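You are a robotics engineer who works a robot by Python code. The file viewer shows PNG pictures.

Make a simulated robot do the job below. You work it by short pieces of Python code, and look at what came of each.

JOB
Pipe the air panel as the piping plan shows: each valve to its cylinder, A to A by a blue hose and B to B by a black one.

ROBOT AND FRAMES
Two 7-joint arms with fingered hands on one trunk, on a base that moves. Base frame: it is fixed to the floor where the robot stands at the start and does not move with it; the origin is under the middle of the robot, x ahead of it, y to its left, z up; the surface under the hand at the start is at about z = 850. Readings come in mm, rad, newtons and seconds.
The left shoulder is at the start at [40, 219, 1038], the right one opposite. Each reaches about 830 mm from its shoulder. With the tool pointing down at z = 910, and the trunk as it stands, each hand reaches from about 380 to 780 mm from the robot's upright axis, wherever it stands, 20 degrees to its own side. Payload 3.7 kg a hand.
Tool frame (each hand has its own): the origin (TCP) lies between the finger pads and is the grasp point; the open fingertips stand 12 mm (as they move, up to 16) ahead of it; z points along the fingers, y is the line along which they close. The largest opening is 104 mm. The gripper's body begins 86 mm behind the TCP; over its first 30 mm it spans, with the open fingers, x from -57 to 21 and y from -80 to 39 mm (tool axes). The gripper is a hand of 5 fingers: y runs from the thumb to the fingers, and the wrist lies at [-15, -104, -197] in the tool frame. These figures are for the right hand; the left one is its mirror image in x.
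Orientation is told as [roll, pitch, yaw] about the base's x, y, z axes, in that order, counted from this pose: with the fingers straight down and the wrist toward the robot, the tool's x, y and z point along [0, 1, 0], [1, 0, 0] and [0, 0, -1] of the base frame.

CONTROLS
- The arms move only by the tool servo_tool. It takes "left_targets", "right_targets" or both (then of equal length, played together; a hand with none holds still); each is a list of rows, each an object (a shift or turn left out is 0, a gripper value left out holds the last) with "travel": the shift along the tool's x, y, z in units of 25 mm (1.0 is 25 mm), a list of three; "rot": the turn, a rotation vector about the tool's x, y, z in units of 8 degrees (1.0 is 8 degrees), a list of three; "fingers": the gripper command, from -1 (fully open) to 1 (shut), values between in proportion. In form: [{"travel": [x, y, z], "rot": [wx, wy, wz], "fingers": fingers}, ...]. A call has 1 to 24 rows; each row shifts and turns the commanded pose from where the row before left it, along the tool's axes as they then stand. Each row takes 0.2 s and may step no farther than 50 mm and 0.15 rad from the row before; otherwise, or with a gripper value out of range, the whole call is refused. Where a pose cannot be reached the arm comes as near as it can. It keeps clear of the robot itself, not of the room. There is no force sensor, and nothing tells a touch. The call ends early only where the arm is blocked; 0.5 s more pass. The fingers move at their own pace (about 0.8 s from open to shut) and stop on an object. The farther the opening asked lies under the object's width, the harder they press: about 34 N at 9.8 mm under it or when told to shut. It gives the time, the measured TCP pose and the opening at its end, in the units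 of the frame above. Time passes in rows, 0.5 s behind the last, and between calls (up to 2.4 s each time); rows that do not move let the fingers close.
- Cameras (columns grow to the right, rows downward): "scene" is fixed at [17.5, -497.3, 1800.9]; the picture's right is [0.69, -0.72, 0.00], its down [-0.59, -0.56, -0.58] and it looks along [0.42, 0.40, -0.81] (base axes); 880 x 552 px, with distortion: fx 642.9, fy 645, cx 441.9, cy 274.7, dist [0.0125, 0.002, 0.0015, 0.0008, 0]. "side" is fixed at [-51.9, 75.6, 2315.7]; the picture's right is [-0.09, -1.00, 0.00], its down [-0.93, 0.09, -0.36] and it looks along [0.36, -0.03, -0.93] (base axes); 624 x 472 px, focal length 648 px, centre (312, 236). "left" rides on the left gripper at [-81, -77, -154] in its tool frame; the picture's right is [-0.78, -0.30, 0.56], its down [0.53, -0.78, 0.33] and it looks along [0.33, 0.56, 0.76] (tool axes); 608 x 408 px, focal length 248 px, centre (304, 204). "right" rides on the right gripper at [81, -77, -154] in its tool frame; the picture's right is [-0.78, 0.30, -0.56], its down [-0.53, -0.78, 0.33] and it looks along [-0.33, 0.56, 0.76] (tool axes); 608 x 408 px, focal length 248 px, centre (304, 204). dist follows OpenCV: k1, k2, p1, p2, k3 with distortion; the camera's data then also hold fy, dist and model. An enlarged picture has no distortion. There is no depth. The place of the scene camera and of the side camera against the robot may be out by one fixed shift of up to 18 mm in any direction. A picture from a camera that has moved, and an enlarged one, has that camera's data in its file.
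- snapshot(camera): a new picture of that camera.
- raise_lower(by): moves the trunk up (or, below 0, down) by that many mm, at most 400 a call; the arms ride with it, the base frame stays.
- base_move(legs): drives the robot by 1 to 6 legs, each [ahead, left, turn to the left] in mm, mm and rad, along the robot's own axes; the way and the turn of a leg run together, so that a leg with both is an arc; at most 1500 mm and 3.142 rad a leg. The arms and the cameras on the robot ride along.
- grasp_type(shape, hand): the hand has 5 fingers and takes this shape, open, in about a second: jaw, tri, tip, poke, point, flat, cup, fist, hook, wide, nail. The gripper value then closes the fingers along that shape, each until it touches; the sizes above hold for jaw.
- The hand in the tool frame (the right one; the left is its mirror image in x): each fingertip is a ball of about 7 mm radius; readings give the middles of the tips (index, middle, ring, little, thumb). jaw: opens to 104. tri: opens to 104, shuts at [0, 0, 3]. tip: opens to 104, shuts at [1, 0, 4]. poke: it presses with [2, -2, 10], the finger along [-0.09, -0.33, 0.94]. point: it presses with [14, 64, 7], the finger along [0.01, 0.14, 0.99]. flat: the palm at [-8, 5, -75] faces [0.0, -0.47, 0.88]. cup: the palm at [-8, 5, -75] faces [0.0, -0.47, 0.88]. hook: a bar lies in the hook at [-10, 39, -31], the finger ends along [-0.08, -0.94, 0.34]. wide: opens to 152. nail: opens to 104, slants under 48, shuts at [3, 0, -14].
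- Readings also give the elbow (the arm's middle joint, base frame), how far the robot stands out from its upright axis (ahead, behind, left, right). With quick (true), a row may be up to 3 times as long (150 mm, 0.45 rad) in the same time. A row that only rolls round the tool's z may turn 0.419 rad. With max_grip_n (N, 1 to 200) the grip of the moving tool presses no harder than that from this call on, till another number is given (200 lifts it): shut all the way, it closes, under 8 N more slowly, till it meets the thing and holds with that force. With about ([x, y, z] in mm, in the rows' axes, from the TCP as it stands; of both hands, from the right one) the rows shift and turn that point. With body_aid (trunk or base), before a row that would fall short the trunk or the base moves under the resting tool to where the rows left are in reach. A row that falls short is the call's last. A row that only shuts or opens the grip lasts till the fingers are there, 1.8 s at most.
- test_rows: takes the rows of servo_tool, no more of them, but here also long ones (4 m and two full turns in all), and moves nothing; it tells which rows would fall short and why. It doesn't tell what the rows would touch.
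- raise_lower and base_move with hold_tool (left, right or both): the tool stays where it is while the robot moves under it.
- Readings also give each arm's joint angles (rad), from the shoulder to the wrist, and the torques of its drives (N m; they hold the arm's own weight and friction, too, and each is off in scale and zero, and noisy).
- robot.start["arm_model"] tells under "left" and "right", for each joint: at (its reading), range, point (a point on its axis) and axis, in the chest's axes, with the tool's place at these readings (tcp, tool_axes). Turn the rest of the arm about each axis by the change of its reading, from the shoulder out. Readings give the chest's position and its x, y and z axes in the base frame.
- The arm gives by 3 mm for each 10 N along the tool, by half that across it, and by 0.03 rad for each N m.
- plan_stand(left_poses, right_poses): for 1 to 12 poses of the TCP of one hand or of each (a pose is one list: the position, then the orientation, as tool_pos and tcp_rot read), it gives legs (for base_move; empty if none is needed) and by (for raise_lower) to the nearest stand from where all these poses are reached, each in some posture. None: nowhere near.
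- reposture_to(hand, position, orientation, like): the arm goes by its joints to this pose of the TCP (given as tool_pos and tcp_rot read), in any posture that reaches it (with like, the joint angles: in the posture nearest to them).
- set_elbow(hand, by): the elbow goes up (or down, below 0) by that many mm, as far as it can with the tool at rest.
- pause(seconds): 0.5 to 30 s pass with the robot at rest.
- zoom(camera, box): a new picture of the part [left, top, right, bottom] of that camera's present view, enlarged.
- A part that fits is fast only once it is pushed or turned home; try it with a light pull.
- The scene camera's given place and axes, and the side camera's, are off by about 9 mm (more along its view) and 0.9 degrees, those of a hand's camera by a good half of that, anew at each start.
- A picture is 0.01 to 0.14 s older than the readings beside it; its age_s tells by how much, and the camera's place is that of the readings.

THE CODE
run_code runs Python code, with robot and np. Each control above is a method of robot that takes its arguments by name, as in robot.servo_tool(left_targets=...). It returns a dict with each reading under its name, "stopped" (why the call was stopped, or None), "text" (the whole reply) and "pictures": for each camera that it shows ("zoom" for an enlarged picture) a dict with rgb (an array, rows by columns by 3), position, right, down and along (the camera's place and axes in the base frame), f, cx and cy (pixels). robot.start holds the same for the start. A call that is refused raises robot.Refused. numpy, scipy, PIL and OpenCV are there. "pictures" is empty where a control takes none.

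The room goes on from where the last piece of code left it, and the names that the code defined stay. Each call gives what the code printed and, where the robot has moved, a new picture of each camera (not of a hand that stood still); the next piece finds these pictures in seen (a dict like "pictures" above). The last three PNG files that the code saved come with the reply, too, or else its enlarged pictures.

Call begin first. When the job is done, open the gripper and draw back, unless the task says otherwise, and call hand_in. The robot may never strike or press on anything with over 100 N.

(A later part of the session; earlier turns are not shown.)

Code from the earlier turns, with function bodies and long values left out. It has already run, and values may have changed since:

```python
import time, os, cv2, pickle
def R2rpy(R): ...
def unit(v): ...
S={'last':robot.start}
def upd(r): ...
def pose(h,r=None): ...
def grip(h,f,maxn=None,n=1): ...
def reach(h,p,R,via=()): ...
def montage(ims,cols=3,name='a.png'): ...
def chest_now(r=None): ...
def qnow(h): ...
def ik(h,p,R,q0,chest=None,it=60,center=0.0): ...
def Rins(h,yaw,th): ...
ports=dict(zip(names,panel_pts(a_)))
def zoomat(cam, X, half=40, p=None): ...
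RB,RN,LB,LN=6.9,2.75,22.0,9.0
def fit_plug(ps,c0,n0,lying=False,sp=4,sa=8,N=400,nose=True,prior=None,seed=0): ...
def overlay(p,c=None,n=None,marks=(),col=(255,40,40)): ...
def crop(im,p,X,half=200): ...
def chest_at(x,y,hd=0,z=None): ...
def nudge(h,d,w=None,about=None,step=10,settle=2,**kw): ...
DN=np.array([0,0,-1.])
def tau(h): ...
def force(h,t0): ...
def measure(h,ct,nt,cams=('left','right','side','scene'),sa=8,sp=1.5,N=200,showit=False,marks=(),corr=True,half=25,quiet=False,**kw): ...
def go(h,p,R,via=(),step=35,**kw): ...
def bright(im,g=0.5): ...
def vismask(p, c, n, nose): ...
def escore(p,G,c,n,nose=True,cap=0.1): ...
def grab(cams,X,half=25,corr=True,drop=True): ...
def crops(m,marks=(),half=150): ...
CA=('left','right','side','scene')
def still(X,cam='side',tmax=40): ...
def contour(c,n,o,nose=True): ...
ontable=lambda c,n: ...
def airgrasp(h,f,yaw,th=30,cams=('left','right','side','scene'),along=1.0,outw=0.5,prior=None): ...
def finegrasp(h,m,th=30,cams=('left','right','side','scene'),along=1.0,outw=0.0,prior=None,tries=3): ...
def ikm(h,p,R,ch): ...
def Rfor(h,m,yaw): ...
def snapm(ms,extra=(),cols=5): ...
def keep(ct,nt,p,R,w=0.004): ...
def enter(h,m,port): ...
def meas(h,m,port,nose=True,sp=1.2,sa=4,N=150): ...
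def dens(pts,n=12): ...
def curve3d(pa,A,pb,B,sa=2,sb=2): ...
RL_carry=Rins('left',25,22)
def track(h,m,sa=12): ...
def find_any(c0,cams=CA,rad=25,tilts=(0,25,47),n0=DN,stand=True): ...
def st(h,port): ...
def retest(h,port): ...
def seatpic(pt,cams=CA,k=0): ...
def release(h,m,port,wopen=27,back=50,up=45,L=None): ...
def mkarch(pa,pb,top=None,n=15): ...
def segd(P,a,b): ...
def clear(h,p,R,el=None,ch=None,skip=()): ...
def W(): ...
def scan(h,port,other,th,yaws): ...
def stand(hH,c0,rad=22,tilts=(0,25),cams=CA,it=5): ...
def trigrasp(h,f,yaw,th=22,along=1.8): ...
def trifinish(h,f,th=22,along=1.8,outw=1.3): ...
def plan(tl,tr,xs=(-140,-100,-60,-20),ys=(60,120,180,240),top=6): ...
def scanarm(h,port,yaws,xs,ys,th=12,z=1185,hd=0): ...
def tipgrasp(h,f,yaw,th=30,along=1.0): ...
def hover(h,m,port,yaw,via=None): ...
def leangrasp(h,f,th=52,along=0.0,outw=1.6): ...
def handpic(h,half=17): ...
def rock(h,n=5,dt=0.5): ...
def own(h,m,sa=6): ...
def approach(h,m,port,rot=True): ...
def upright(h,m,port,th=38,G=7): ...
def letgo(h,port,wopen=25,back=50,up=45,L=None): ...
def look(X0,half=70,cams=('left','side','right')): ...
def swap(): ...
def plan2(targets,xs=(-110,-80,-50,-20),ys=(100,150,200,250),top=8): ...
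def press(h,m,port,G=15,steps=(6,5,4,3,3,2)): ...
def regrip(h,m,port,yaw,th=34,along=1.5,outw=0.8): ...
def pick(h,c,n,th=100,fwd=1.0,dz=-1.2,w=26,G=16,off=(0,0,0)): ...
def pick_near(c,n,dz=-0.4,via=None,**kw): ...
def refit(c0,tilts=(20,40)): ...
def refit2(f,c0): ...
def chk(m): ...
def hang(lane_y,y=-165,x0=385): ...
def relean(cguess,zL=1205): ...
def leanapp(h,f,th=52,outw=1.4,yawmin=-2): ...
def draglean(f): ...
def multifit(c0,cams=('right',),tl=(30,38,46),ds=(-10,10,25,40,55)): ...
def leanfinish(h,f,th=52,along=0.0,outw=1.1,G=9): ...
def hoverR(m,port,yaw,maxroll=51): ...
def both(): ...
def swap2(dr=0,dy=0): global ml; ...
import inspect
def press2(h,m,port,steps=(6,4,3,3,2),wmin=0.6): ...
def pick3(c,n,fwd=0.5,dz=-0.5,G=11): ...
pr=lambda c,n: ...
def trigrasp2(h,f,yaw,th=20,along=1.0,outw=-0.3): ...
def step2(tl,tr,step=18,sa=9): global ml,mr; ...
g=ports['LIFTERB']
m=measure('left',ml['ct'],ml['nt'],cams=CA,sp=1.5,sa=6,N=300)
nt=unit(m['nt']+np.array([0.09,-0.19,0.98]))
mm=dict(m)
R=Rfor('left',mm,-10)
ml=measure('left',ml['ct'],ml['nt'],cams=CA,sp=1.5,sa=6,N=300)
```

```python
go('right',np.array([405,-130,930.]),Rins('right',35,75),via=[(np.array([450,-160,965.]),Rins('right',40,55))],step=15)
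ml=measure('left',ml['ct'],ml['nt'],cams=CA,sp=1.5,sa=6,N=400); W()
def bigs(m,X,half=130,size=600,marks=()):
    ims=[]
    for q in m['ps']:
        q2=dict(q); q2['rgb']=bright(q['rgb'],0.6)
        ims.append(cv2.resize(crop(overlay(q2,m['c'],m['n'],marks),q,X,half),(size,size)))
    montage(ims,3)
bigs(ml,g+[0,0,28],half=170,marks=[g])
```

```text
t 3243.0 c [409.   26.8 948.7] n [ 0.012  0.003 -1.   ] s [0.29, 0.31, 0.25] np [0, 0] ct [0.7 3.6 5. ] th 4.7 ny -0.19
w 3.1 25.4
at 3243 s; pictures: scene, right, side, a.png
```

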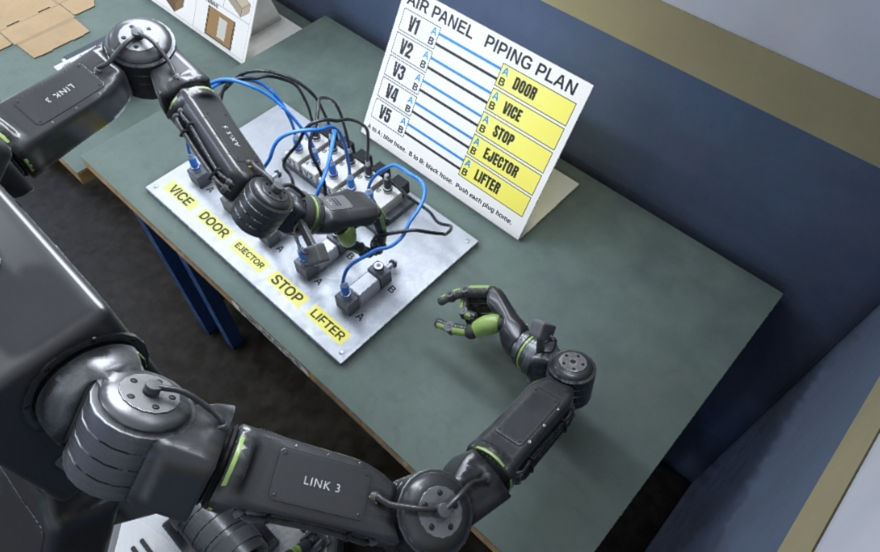

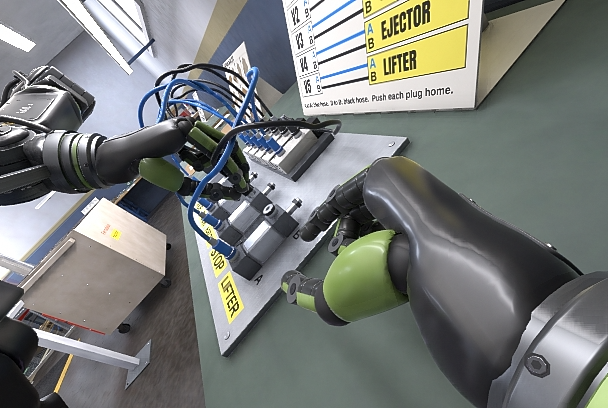

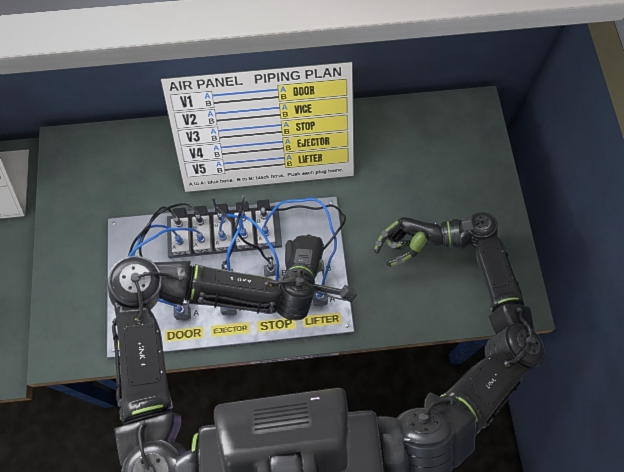

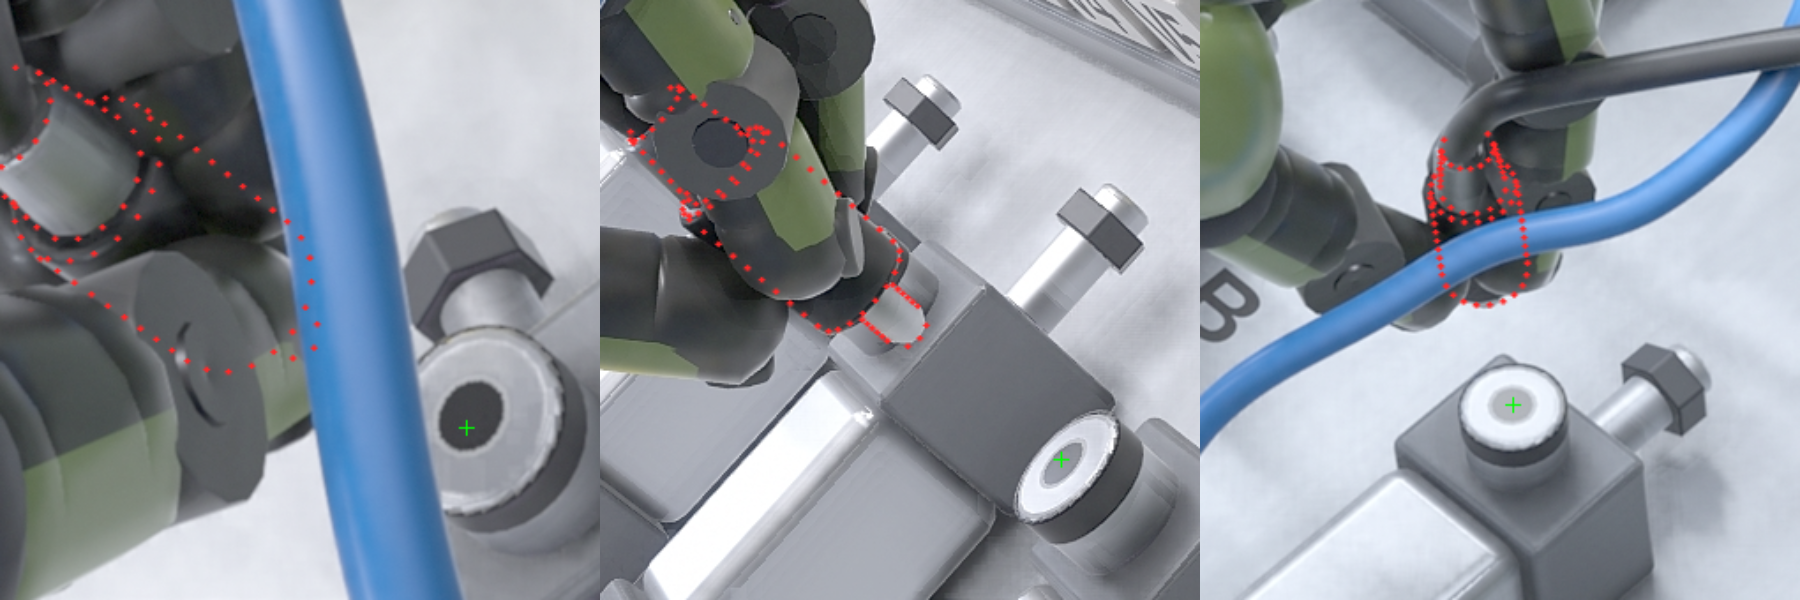

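```python
ml=approach('left',ml,'LIFTERB'); W(); bigs(ml,g+[0,0,12],half=130,marks=[g])
```

```text
nose [0.7 2.4 8.2] tilt 0.7 th 5 ct [1.3 4.2 5.6] s [0.32, 0.34, 0.24] hz 33.0
 nose [ 0.8 -0.8  2.7] tilt 0.9 th 4 ct [0.8 3.4 6.9] s [0.21, 0.33, 0.17] hz 28.9
 nose [ 0.5 -0.9  2.5] tilt 1.0 th 3 ct [1.2 5.3 5.6] s [0.25, 0.33, 0.18] hz 27.1
 nose [-1.2 -0.   2.3] tilt 1.3 th 3 ct [1.3 5.3 6.4] s [0.26, 0.33, 0.19] hz 27.6
 nose [ 0.5 -0.5  2.4] tilt 1.2 th 4 ct [1.  4.7 5.6] s [0.27, 0.32, 0.18] hz 27.1
w 3.1 25.4
at 3247 s; pictures: scene, left, side, a.png
```

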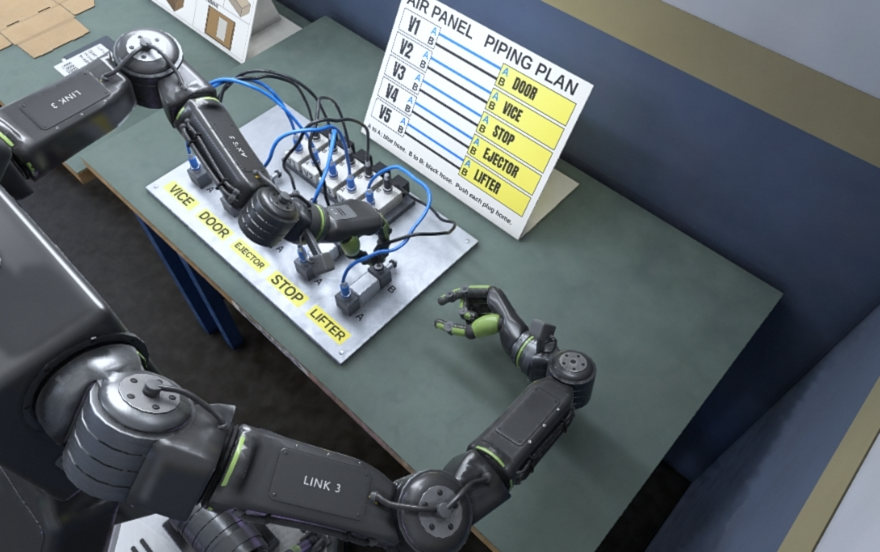

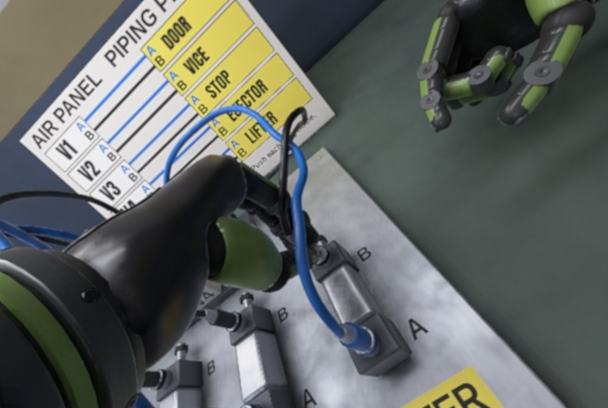

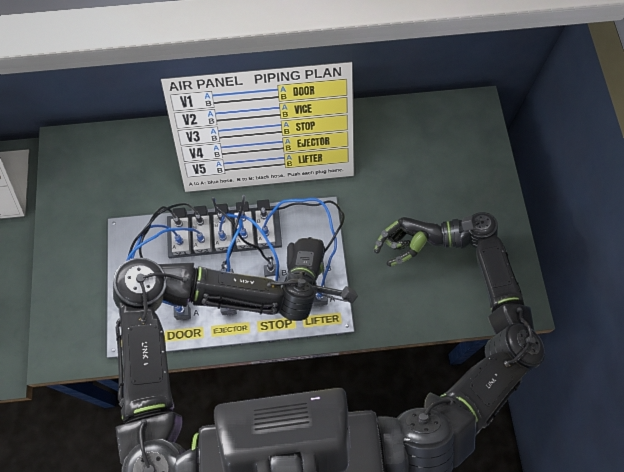

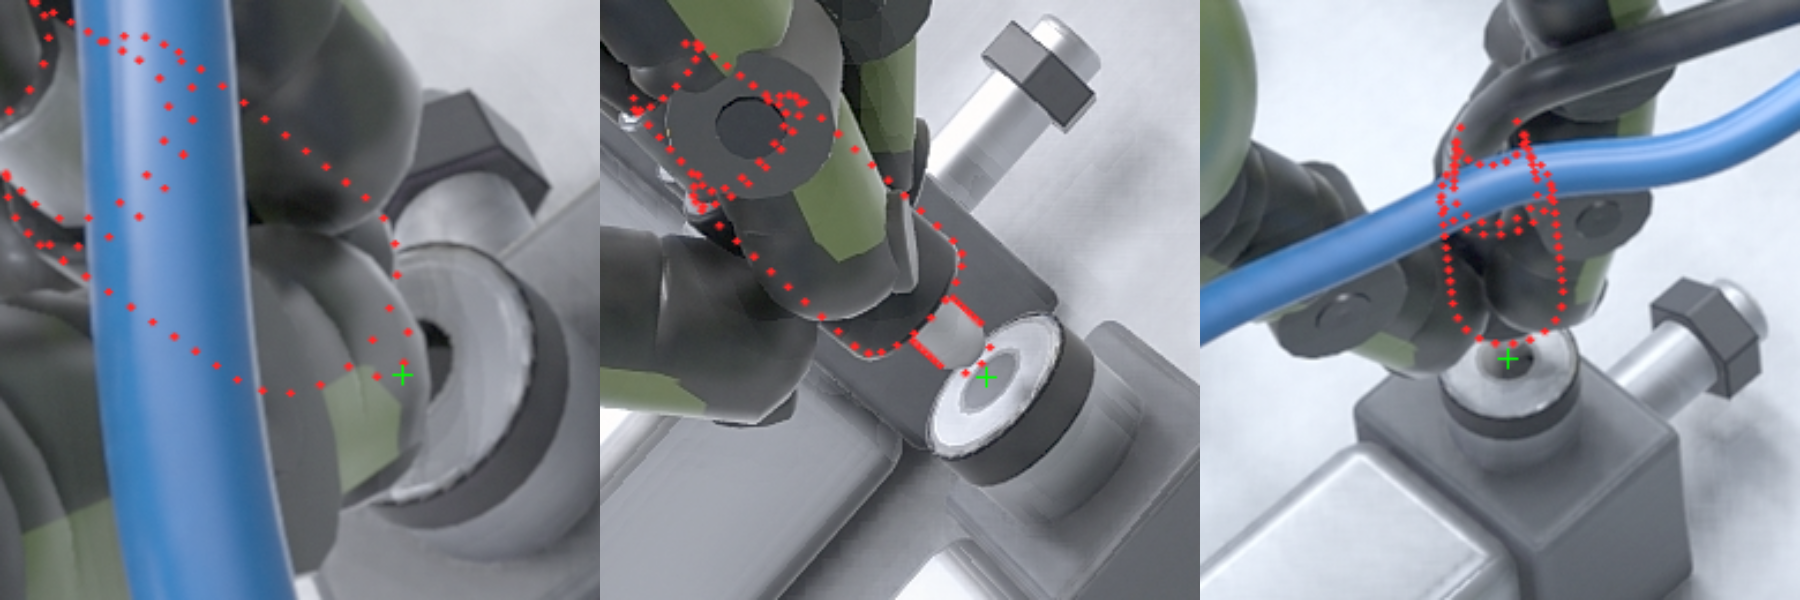

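```python
ml=enter('left',ml,'LIFTERB'); W(); bigs(ml,g+[0,0,12],half=130,marks=[g])
```

```text
nose [-0.  -1.  -2.1] tilt 1.9 th 4 ct [1.  5.5 5.1] s [0.19, 0.29, 0.17] hz 21.9
  F [ 0.3 -0.  -3.4]
w 2.8 25.4
at 3249 s; pictures: scene, left, side, a.png
```

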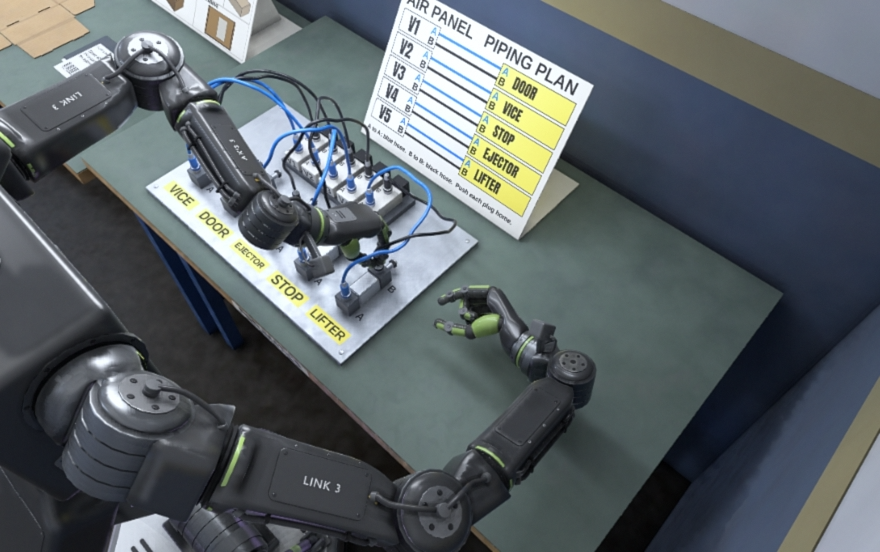

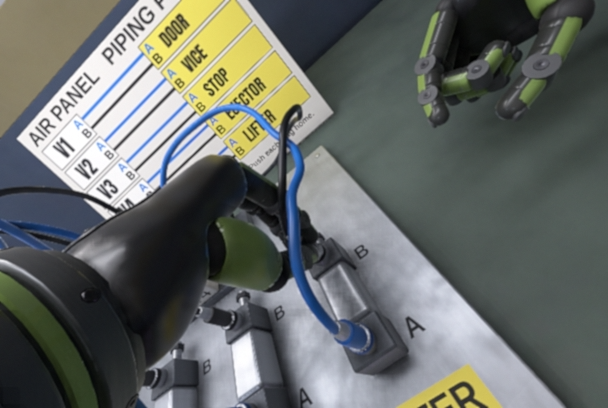

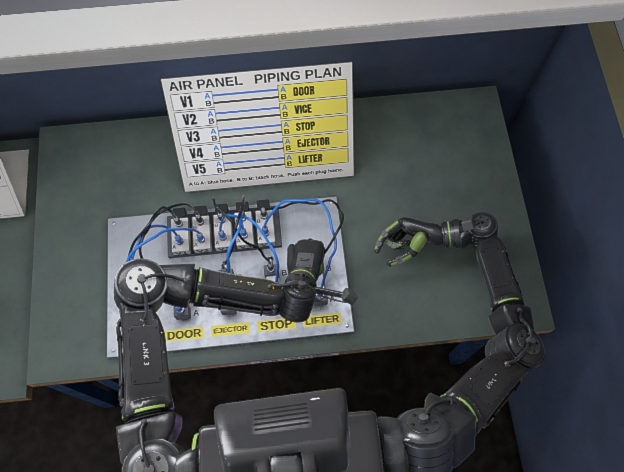

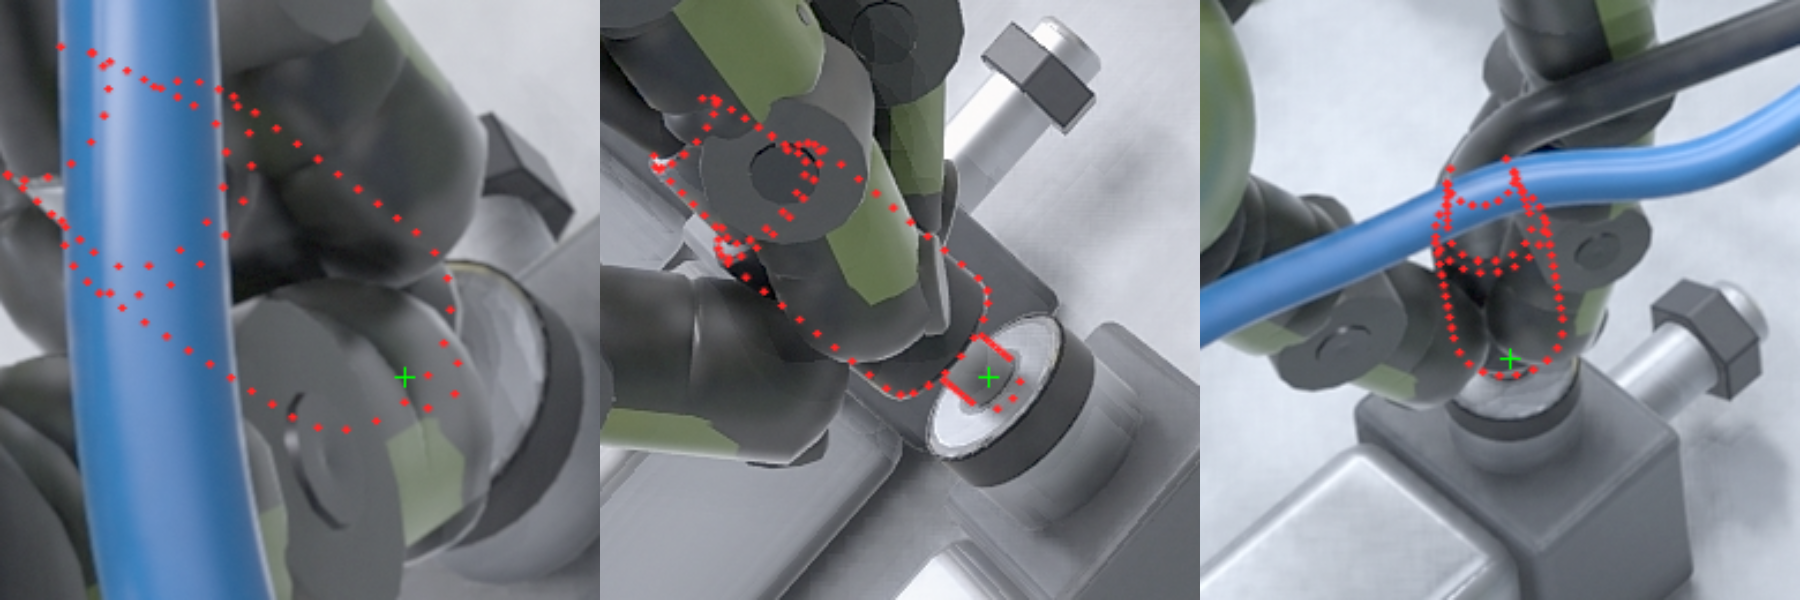

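```python
nudge('left',np.array([0,0.5,-4.]),step=2); ml=meas('left',ml,'LIFTERB',nose=False); print(ml['n'],force('left',S['t0left']))
grip('left',1,maxn=14)
ml=press2('left',ml,'LIFTERB',steps=(5,4,4,3,3)); bigs(ml,g+[0,0,12],half=130,marks=[g])
```

```text
nose [ 0.4 -0.7 -3.8] tilt 3.8 th 4 ct [0.5 4.7 5.9] s [0.14, 0.33, 0.18] hz 21.0
[ 0.065 -0.018 -0.998] [ 1.001  0.236 -6.446]
 nose [-0.2 -1.  -9.5] tilt 4.6 th 8 ct [-1.1  3.4  7.6] s [0.21, 0.21, 0.25] hz 17.1
  F [  2.4  -0.7 -10.5] w 2.8 [[-7.5, 5.6, 3.9], [10.4, 8.7, 4.3]]
 nose [-0.5  0.2 -8.9] tilt 3.2 th 7 ct [0.1 4.7 3.3] s [0.2, 0.3, 0.21] hz 13.5
  F [  3.9  -0.4 -10.2] w 2.8 [[-7.5, 5.6, 3.9], [10.4, 8.7, 4.3]]
 nose [-0.5  0.2 -9.2] tilt 2.3 th 6 ct [0.8 5.6 3.7] s [0.19, 0.29, 0.21] hz 13.4
  F [  3.3  -0.1 -13.8] w 2.8 [[-7.5, 5.6, 3.9], [10.4, 8.7, 4.3]]
 nose [-0.3  0.6 -9.7] tilt 1.4 th 5 ct [0.4 5.9 2.2] s [0.21, 0.27, 0.22] hz 11.3
  F [  3.3  -0.1 -15.8] w 3.0 [[-7.5, 5.6, 3.9], [10.4, 8.7, 4.3]]
 nose [-0.6  0.3 -8.9] tilt 1.0 th 6 ct [0.  5.7 0.7] s [0.23, 0.21, 0.23] hz 10.6
  F [  3.3  -0.4 -19.4] w 3.6 [[-7.5, 5.6, 3.9], [10.4, 8.7, 4.3]]
at 3255 s; pictures: scene, left, side, a.png
```

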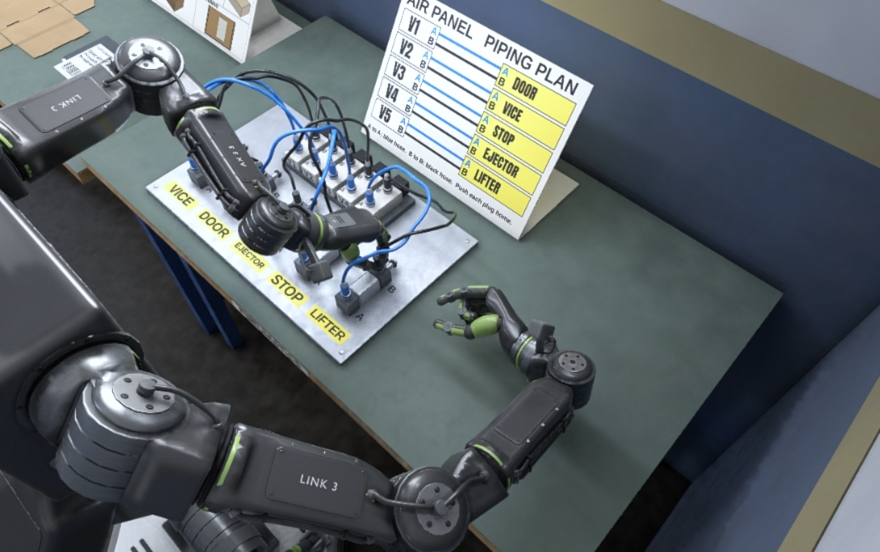

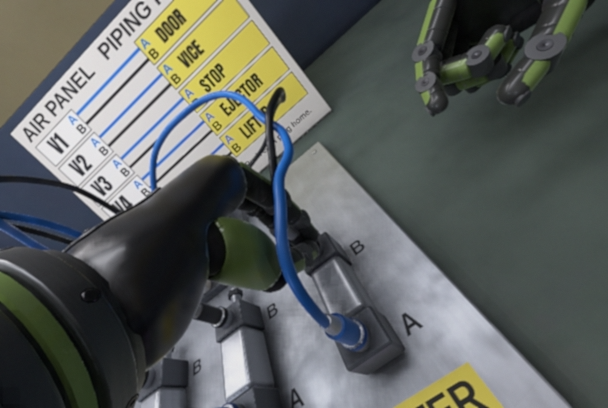

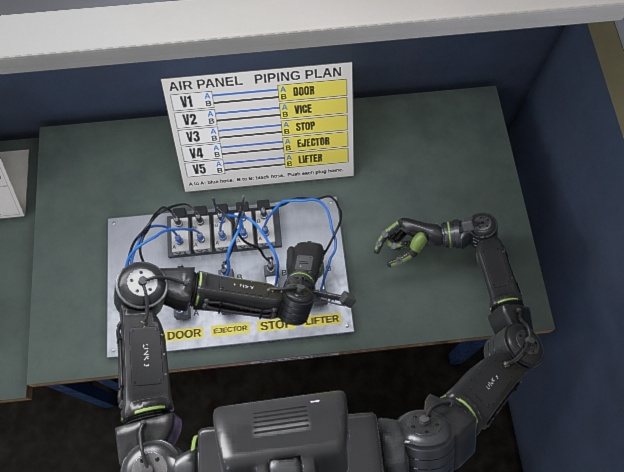

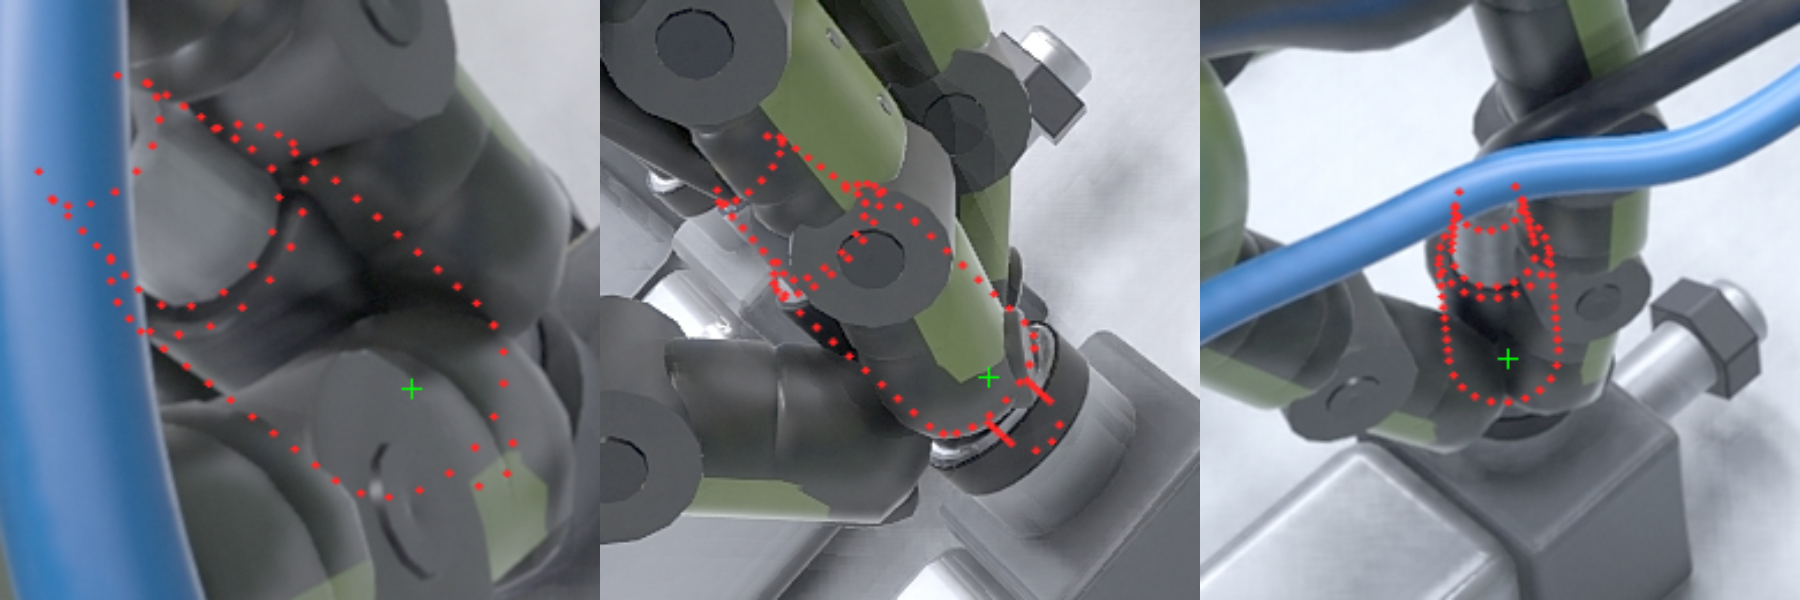

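```python
release('left',ml,'LIFTERB',wopen=26,back=24,up=45,L=(-0.3,1,0))
print(pose('left')[0]); ims=seatpic('LIFTERB'); montage(ims,4)
```

```text
light pull [ 2.1  1.4 -0.5]
push [  1.7   0.8 -10.4]
[395.5  49.7 960.7]
LIFTERB seat [-0.4  0.   0.1] [ 0.022  0.004 -1.   ] 0.42 [('left', None), ('right', None), ('side', None), ('scene', None)]
at 3261 s; pictures: scene, left, side, a.png
```

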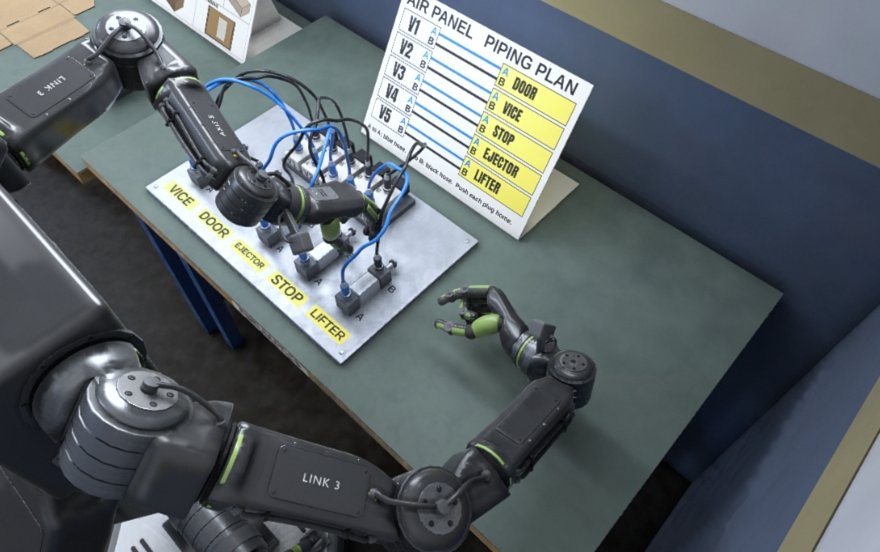

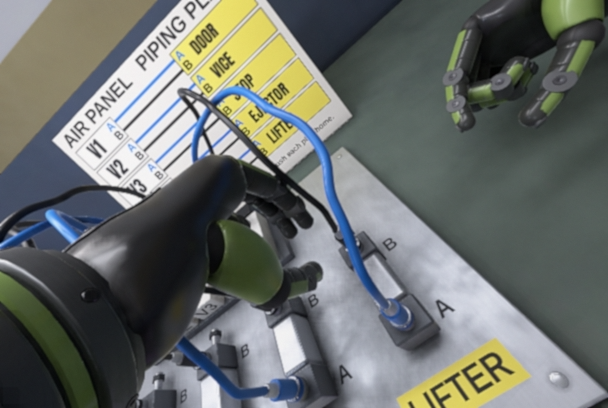

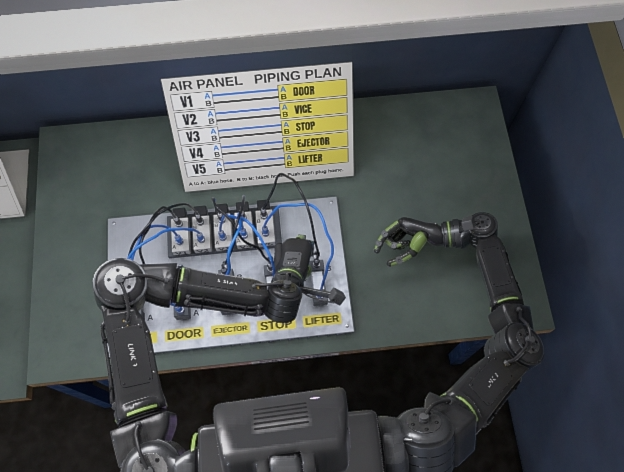

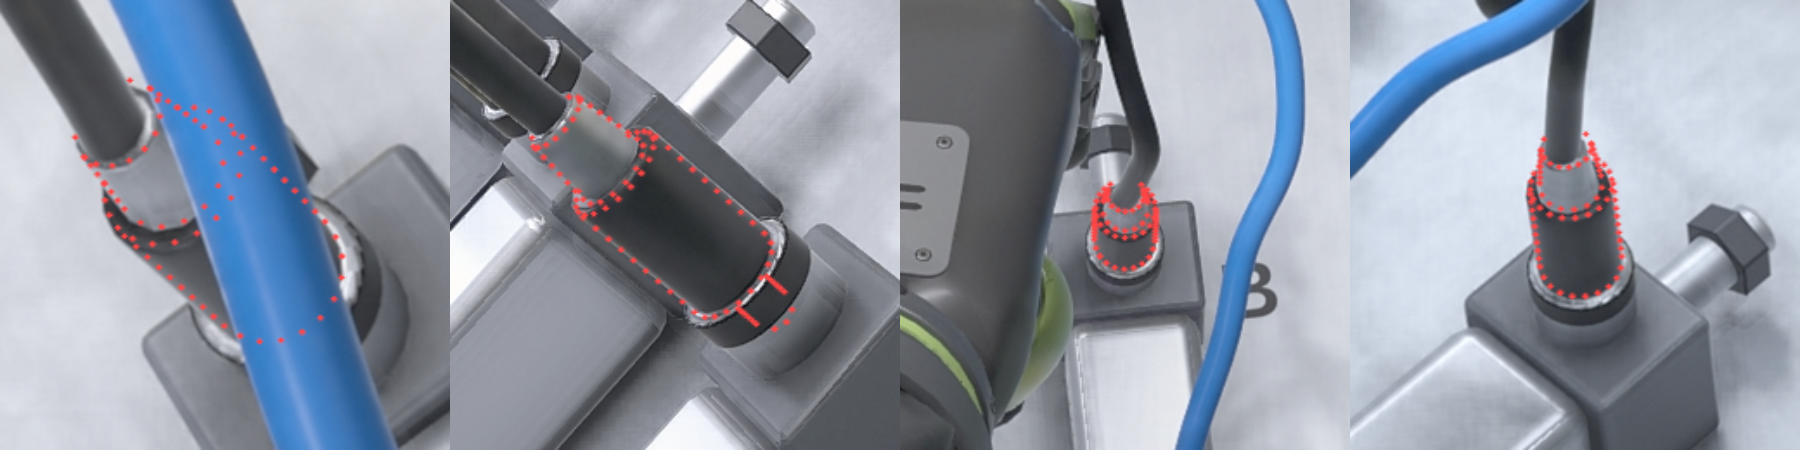

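```python
p,R=pose('left')
go('left',np.array([380,66,1050.]),R,via=[(np.array([385,54,990.]),R)],step=10)
go('left',np.array([370,70,1180.]),R,step=14)
```

```text
at 3266 s; pictures: scene, left, side
```

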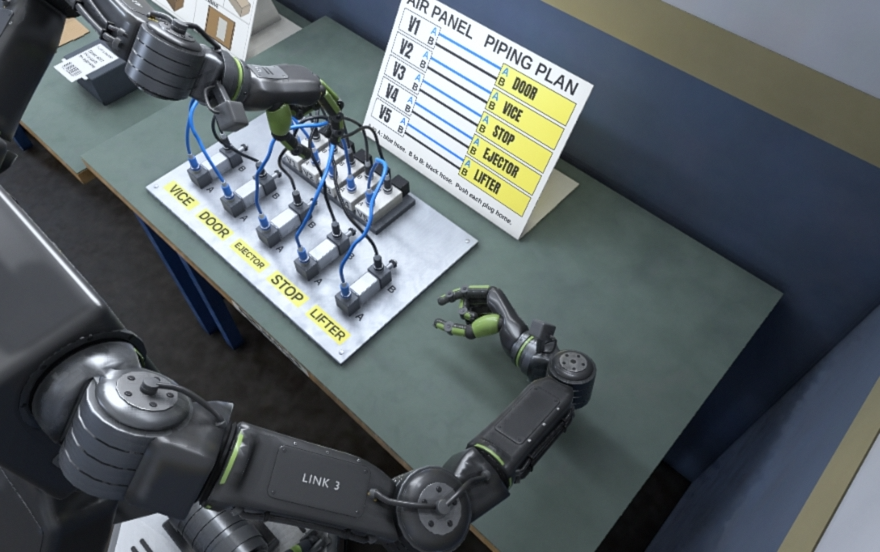

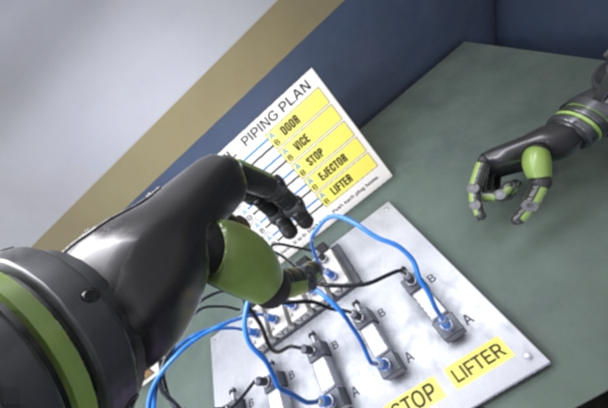

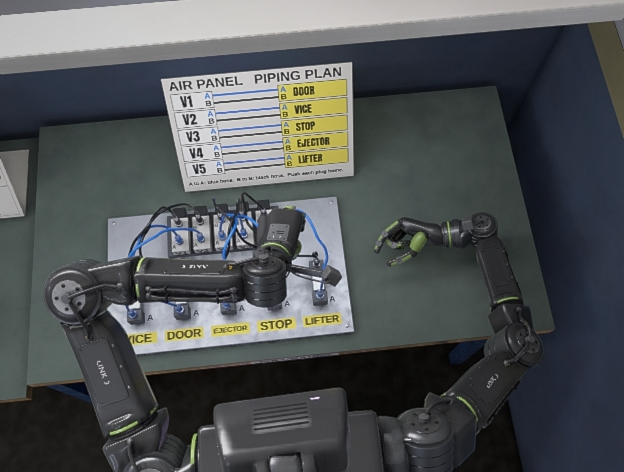

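```python
go('left',np.array([330,470,1230.]),RL_carry,via=[(np.array([350,150,1240.]),Rins('left',0,10))],step=30)
go('right',np.array([420,-200,960.]),Rins('right',30,60),step=20)
upd(robot.pause(seconds=2))
print(list(ports))
res={}; ims=[]
for pt in ports:
    c0=ports[pt]+[0,0,LB/2]; ps=grab(('scene','side'),c0,18,corr=False)
    prr=lambda c,n,g=ports[pt]: 0.02*np.sum(((c+n*(LB/2+3))[:2]-g[:2])**2)
    c,n,s=fit_plug(ps,c0,DN,sp=1,sa=3,N=150,nose=False,prior=prr); res[pt]=(c-c0,n,s)
    print(pt,(c-c0).round(1),'tilt %.1f'%np.degrees(np.arccos(-n[2])),round(s,2),[p['cam'] for p in ps])
    q=ps[0]; im=cv2.resize(crop(bright(overlay(q,c0,DN,()),0.7),q,c0,125),(370,370)); im=np.ascontiguousarray(im); cv2.putText(im,pt,(5,25),cv2.FONT_HERSHEY_SIMPLEX,0.8,(255,120,0),2); ims.append(im)
montage(ims,5)
```

```text
['V1A', 'V1B', 'V2A', 'V2B', 'V3A', 'V3B', 'V4A', 'V4B', 'V5A', 'V5B', 'VICEA', 'VICEB', 'DOORA', 'DOORB', 'EJECTORA', 'EJECTORB', 'STOPA', 'STOPB', 'LIFTERA', 'LIFTERB']
V1A [-0.5 -0.3  0.4] tilt 1.4 0.37 ['scene', 'side']
V1B [-0.2  0.7  0.3] tilt 2.9 0.36 ['scene', 'side']
V2A [-0.1 -0.2  0.1] tilt 1.3 0.37 ['scene', 'side']
V2B [0.7 0.4 0.5] tilt 3.3 0.39 ['scene', 'side']
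V3A [ 0.6  0.  -1.6] tilt 1.0 0.34 ['scene', 'side']
V3B [-0.1 -0.1 -0.1] tilt 1.2 0.34 ['scene', 'side']
V4A [-0.1  0.  -0.1] tilt 0.2 0.43 ['scene', 'side']
V4B [-0.1 -0.2  0.1] tilt 0.7 0.37 ['scene', 'side']
V5A [ 0.  -0.  -0.4] tilt 0.4 0.35 ['scene', 'side']
V5B [ 0.   0.1 -0.5] tilt 0.5 0.45 ['scene', 'side']
VICEA [ 0.1  0.1 -0.6] tilt 1.0 0.4 ['scene', 'side']
VICEB [-0.6  0.3 -0.1] tilt 2.3 0.39 ['scene', 'side']
DOORA [-0.3  0.9  0.6] tilt 3.4 0.38 ['scene', 'side']
DOORB [-0.4 -0.8  0.7] tilt 2.9 0.39 ['scene', 'side']
EJECTORA [-0.3  0.1 -0.4] tilt 0.7 0.42 ['scene', 'side']
EJECTORB [-0.2  0.  -0.1] tilt 0.1 0.42 ['scene', 'side']
STOPA [-0.9  0.2  0.1] tilt 2.7 0.42 ['scene', 'side']
STOPB [-0.2  0.1 -0.3] tilt 0.3 0.54 ['scene', 'side']
LIFTERA [-0.2 -0.1 -0.3] tilt 0.6 0.42 ['scene', 'side']
LIFTERB [-0.4 -0.  -0.1] tilt 0.7 0.53 ['scene', 'side']
at 3275 s; pictures: scene, right, left, side, a.png
```

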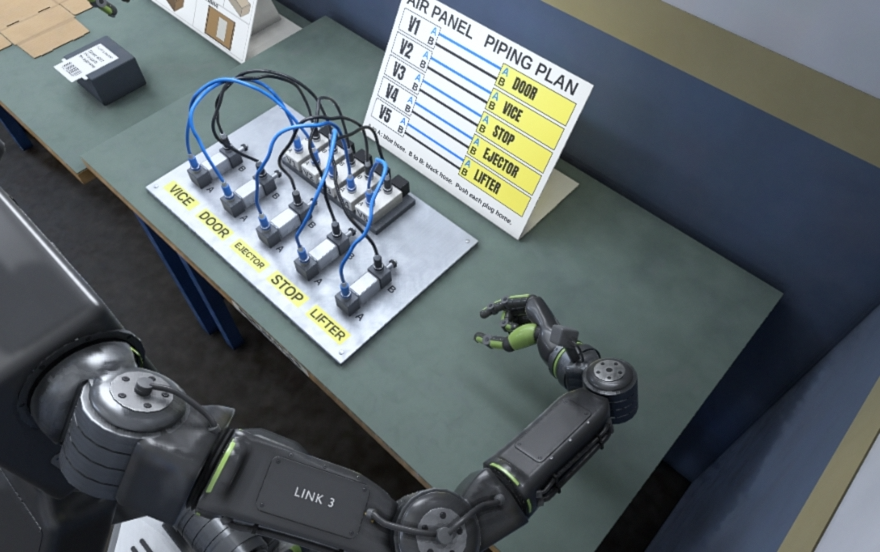

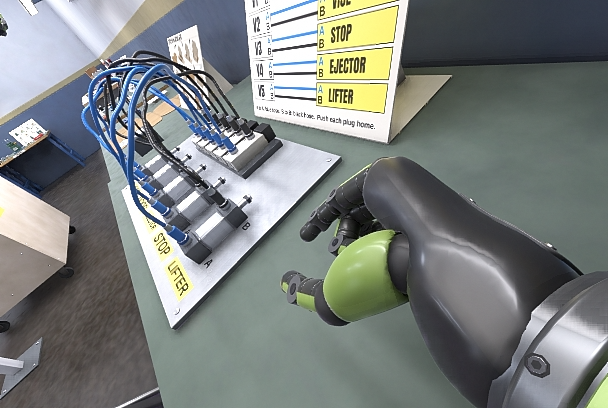

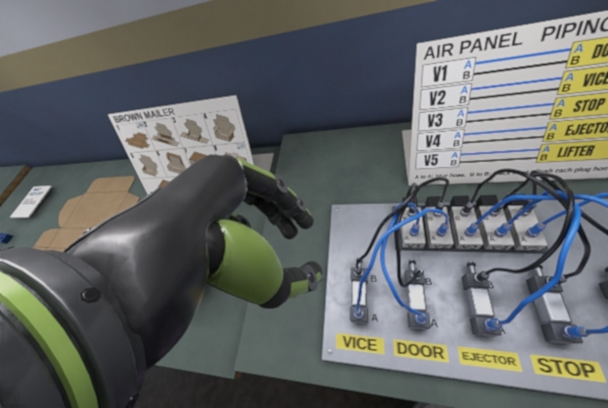

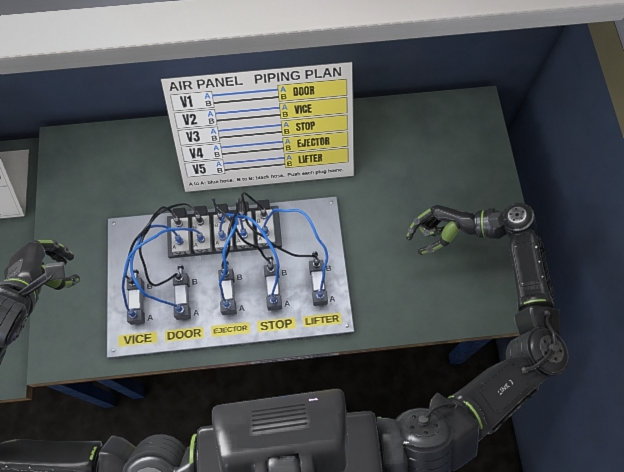

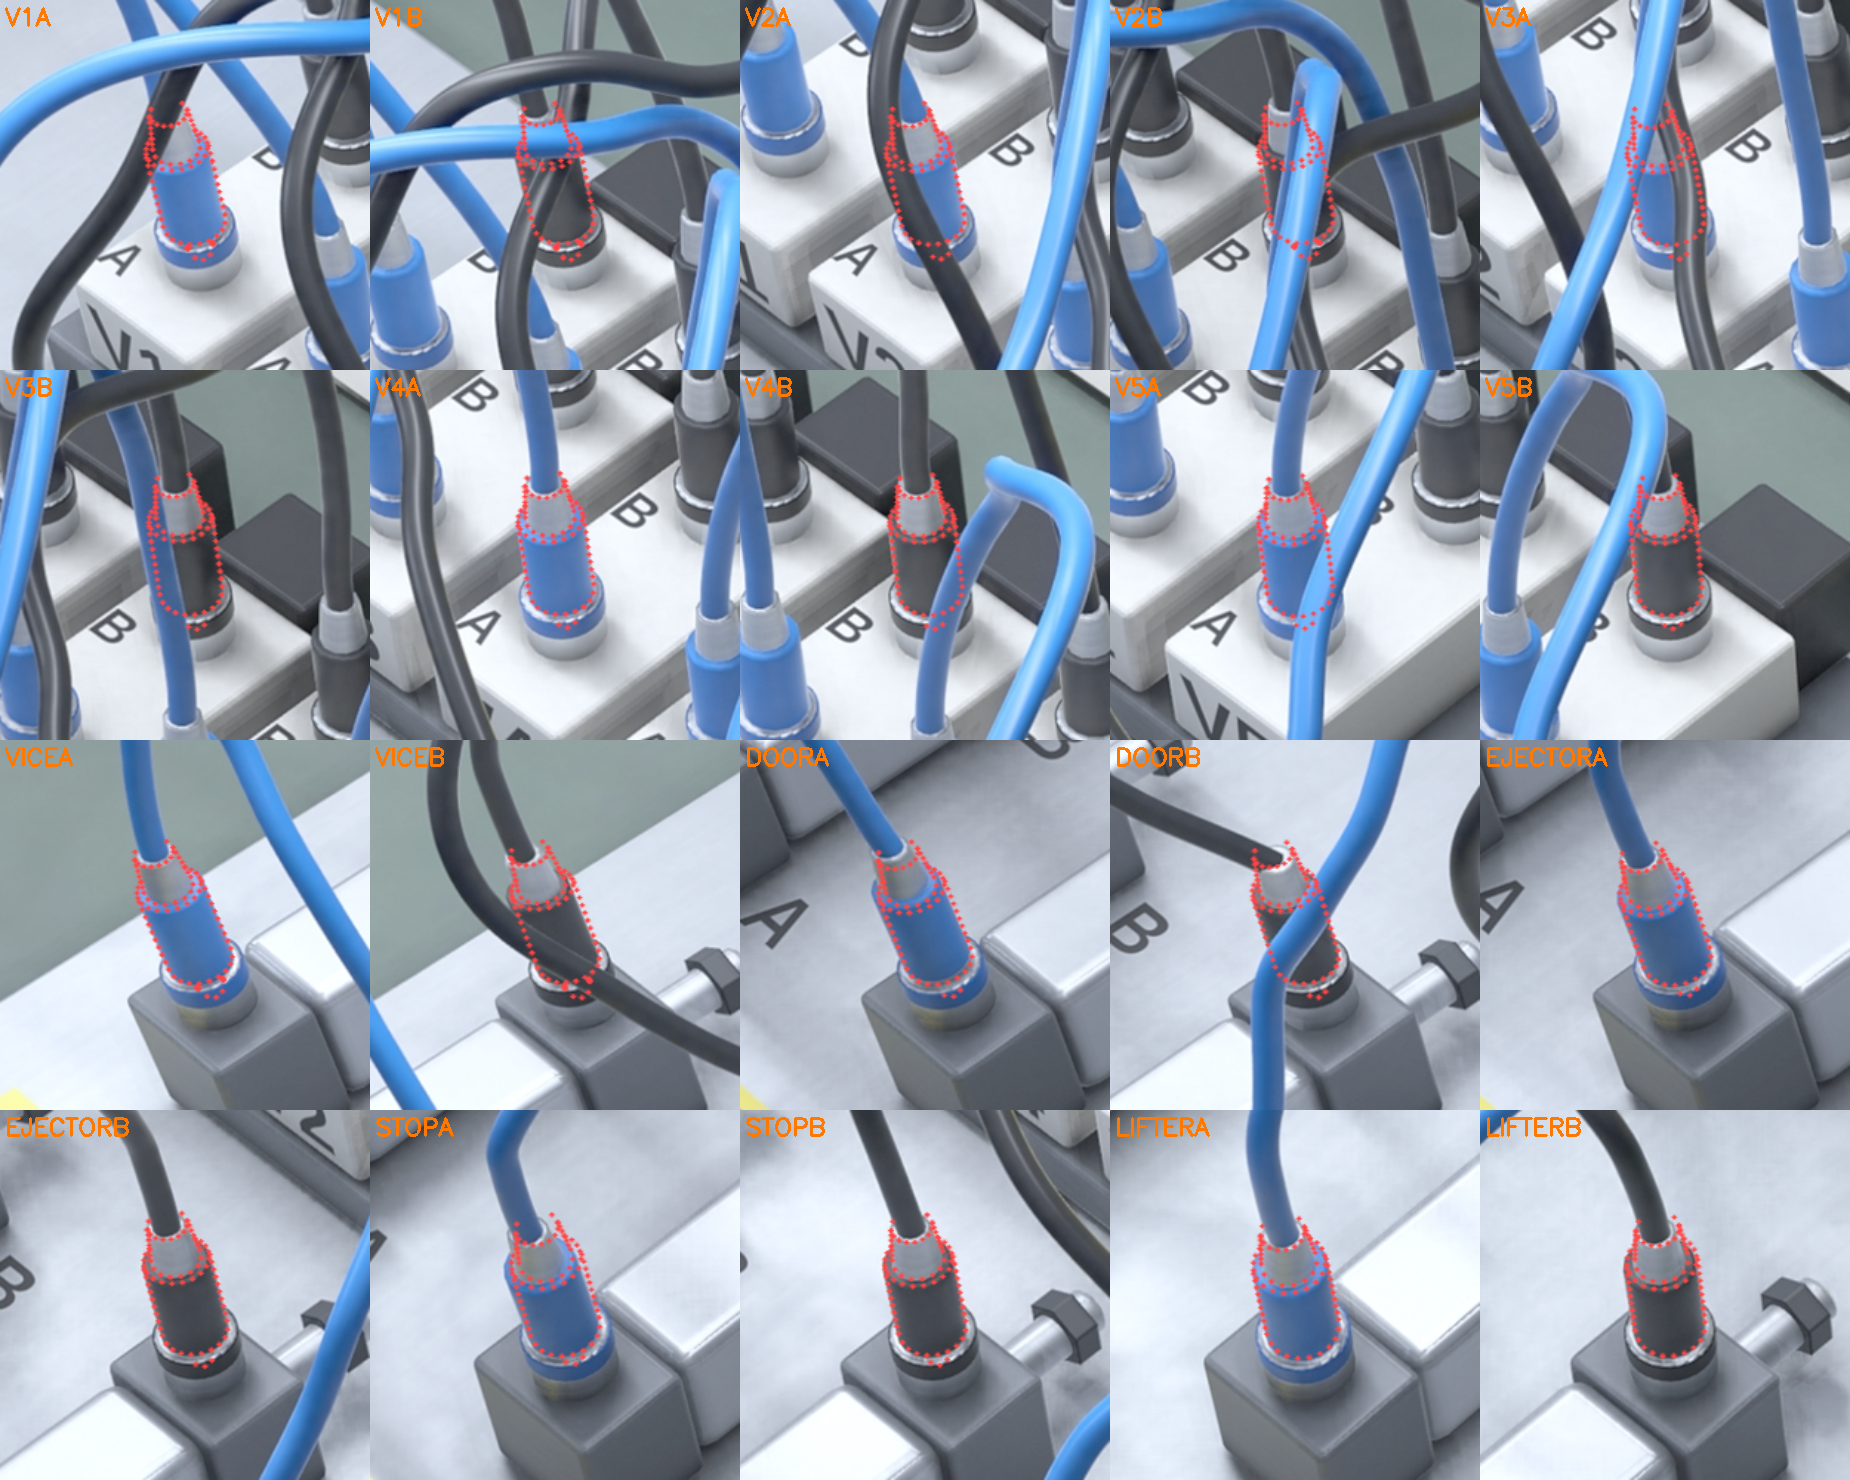

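```python
zs=[zoomat(cn,np.array([420,250,990.]),230) for cn in ('side','scene')]
for yaw in (0,10,20,30):
    R=Rins('left',yaw,15); pp=ports['STOPA']+[0,0,14]
    print(yaw,clear('left',pp,R,ch=chest_at(-90,160,0,1185)))
plan2([('left',ports['STOPA']+[0,0,14],Rins('left',10,15)),('left',ports['STOPA']+[-10,25,200],Rins('left',10,15)),('right',np.array([400,-130,930.]),Rins('right',35,75))],xs=(-130,-110,-90,-60),ys=(110,150,190),top=6)
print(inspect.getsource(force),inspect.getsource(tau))
```

```text
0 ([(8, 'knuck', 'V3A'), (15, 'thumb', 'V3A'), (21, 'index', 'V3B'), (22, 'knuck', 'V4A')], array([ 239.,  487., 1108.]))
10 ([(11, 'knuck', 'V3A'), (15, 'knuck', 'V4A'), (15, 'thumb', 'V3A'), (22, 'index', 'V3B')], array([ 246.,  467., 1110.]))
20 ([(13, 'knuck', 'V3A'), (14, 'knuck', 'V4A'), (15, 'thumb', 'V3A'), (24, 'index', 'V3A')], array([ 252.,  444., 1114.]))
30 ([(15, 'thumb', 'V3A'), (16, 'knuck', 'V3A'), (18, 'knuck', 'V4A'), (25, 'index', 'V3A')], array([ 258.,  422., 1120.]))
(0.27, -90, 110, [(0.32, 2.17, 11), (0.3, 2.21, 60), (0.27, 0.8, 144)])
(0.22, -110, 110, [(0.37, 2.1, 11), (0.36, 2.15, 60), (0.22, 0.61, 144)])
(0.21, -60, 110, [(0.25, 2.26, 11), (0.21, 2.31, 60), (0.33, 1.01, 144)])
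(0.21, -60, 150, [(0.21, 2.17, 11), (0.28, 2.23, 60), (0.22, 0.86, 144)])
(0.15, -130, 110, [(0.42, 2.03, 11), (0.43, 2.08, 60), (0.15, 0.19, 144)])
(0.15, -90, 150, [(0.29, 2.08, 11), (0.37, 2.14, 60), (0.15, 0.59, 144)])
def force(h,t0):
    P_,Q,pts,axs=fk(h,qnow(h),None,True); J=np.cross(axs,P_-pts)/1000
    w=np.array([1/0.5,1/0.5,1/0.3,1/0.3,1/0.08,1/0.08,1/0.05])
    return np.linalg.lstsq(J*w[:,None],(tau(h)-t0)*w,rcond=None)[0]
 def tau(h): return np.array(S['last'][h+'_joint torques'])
at 3275 s; pictures: 6983_zoom.png, 6985_zoom.png
```

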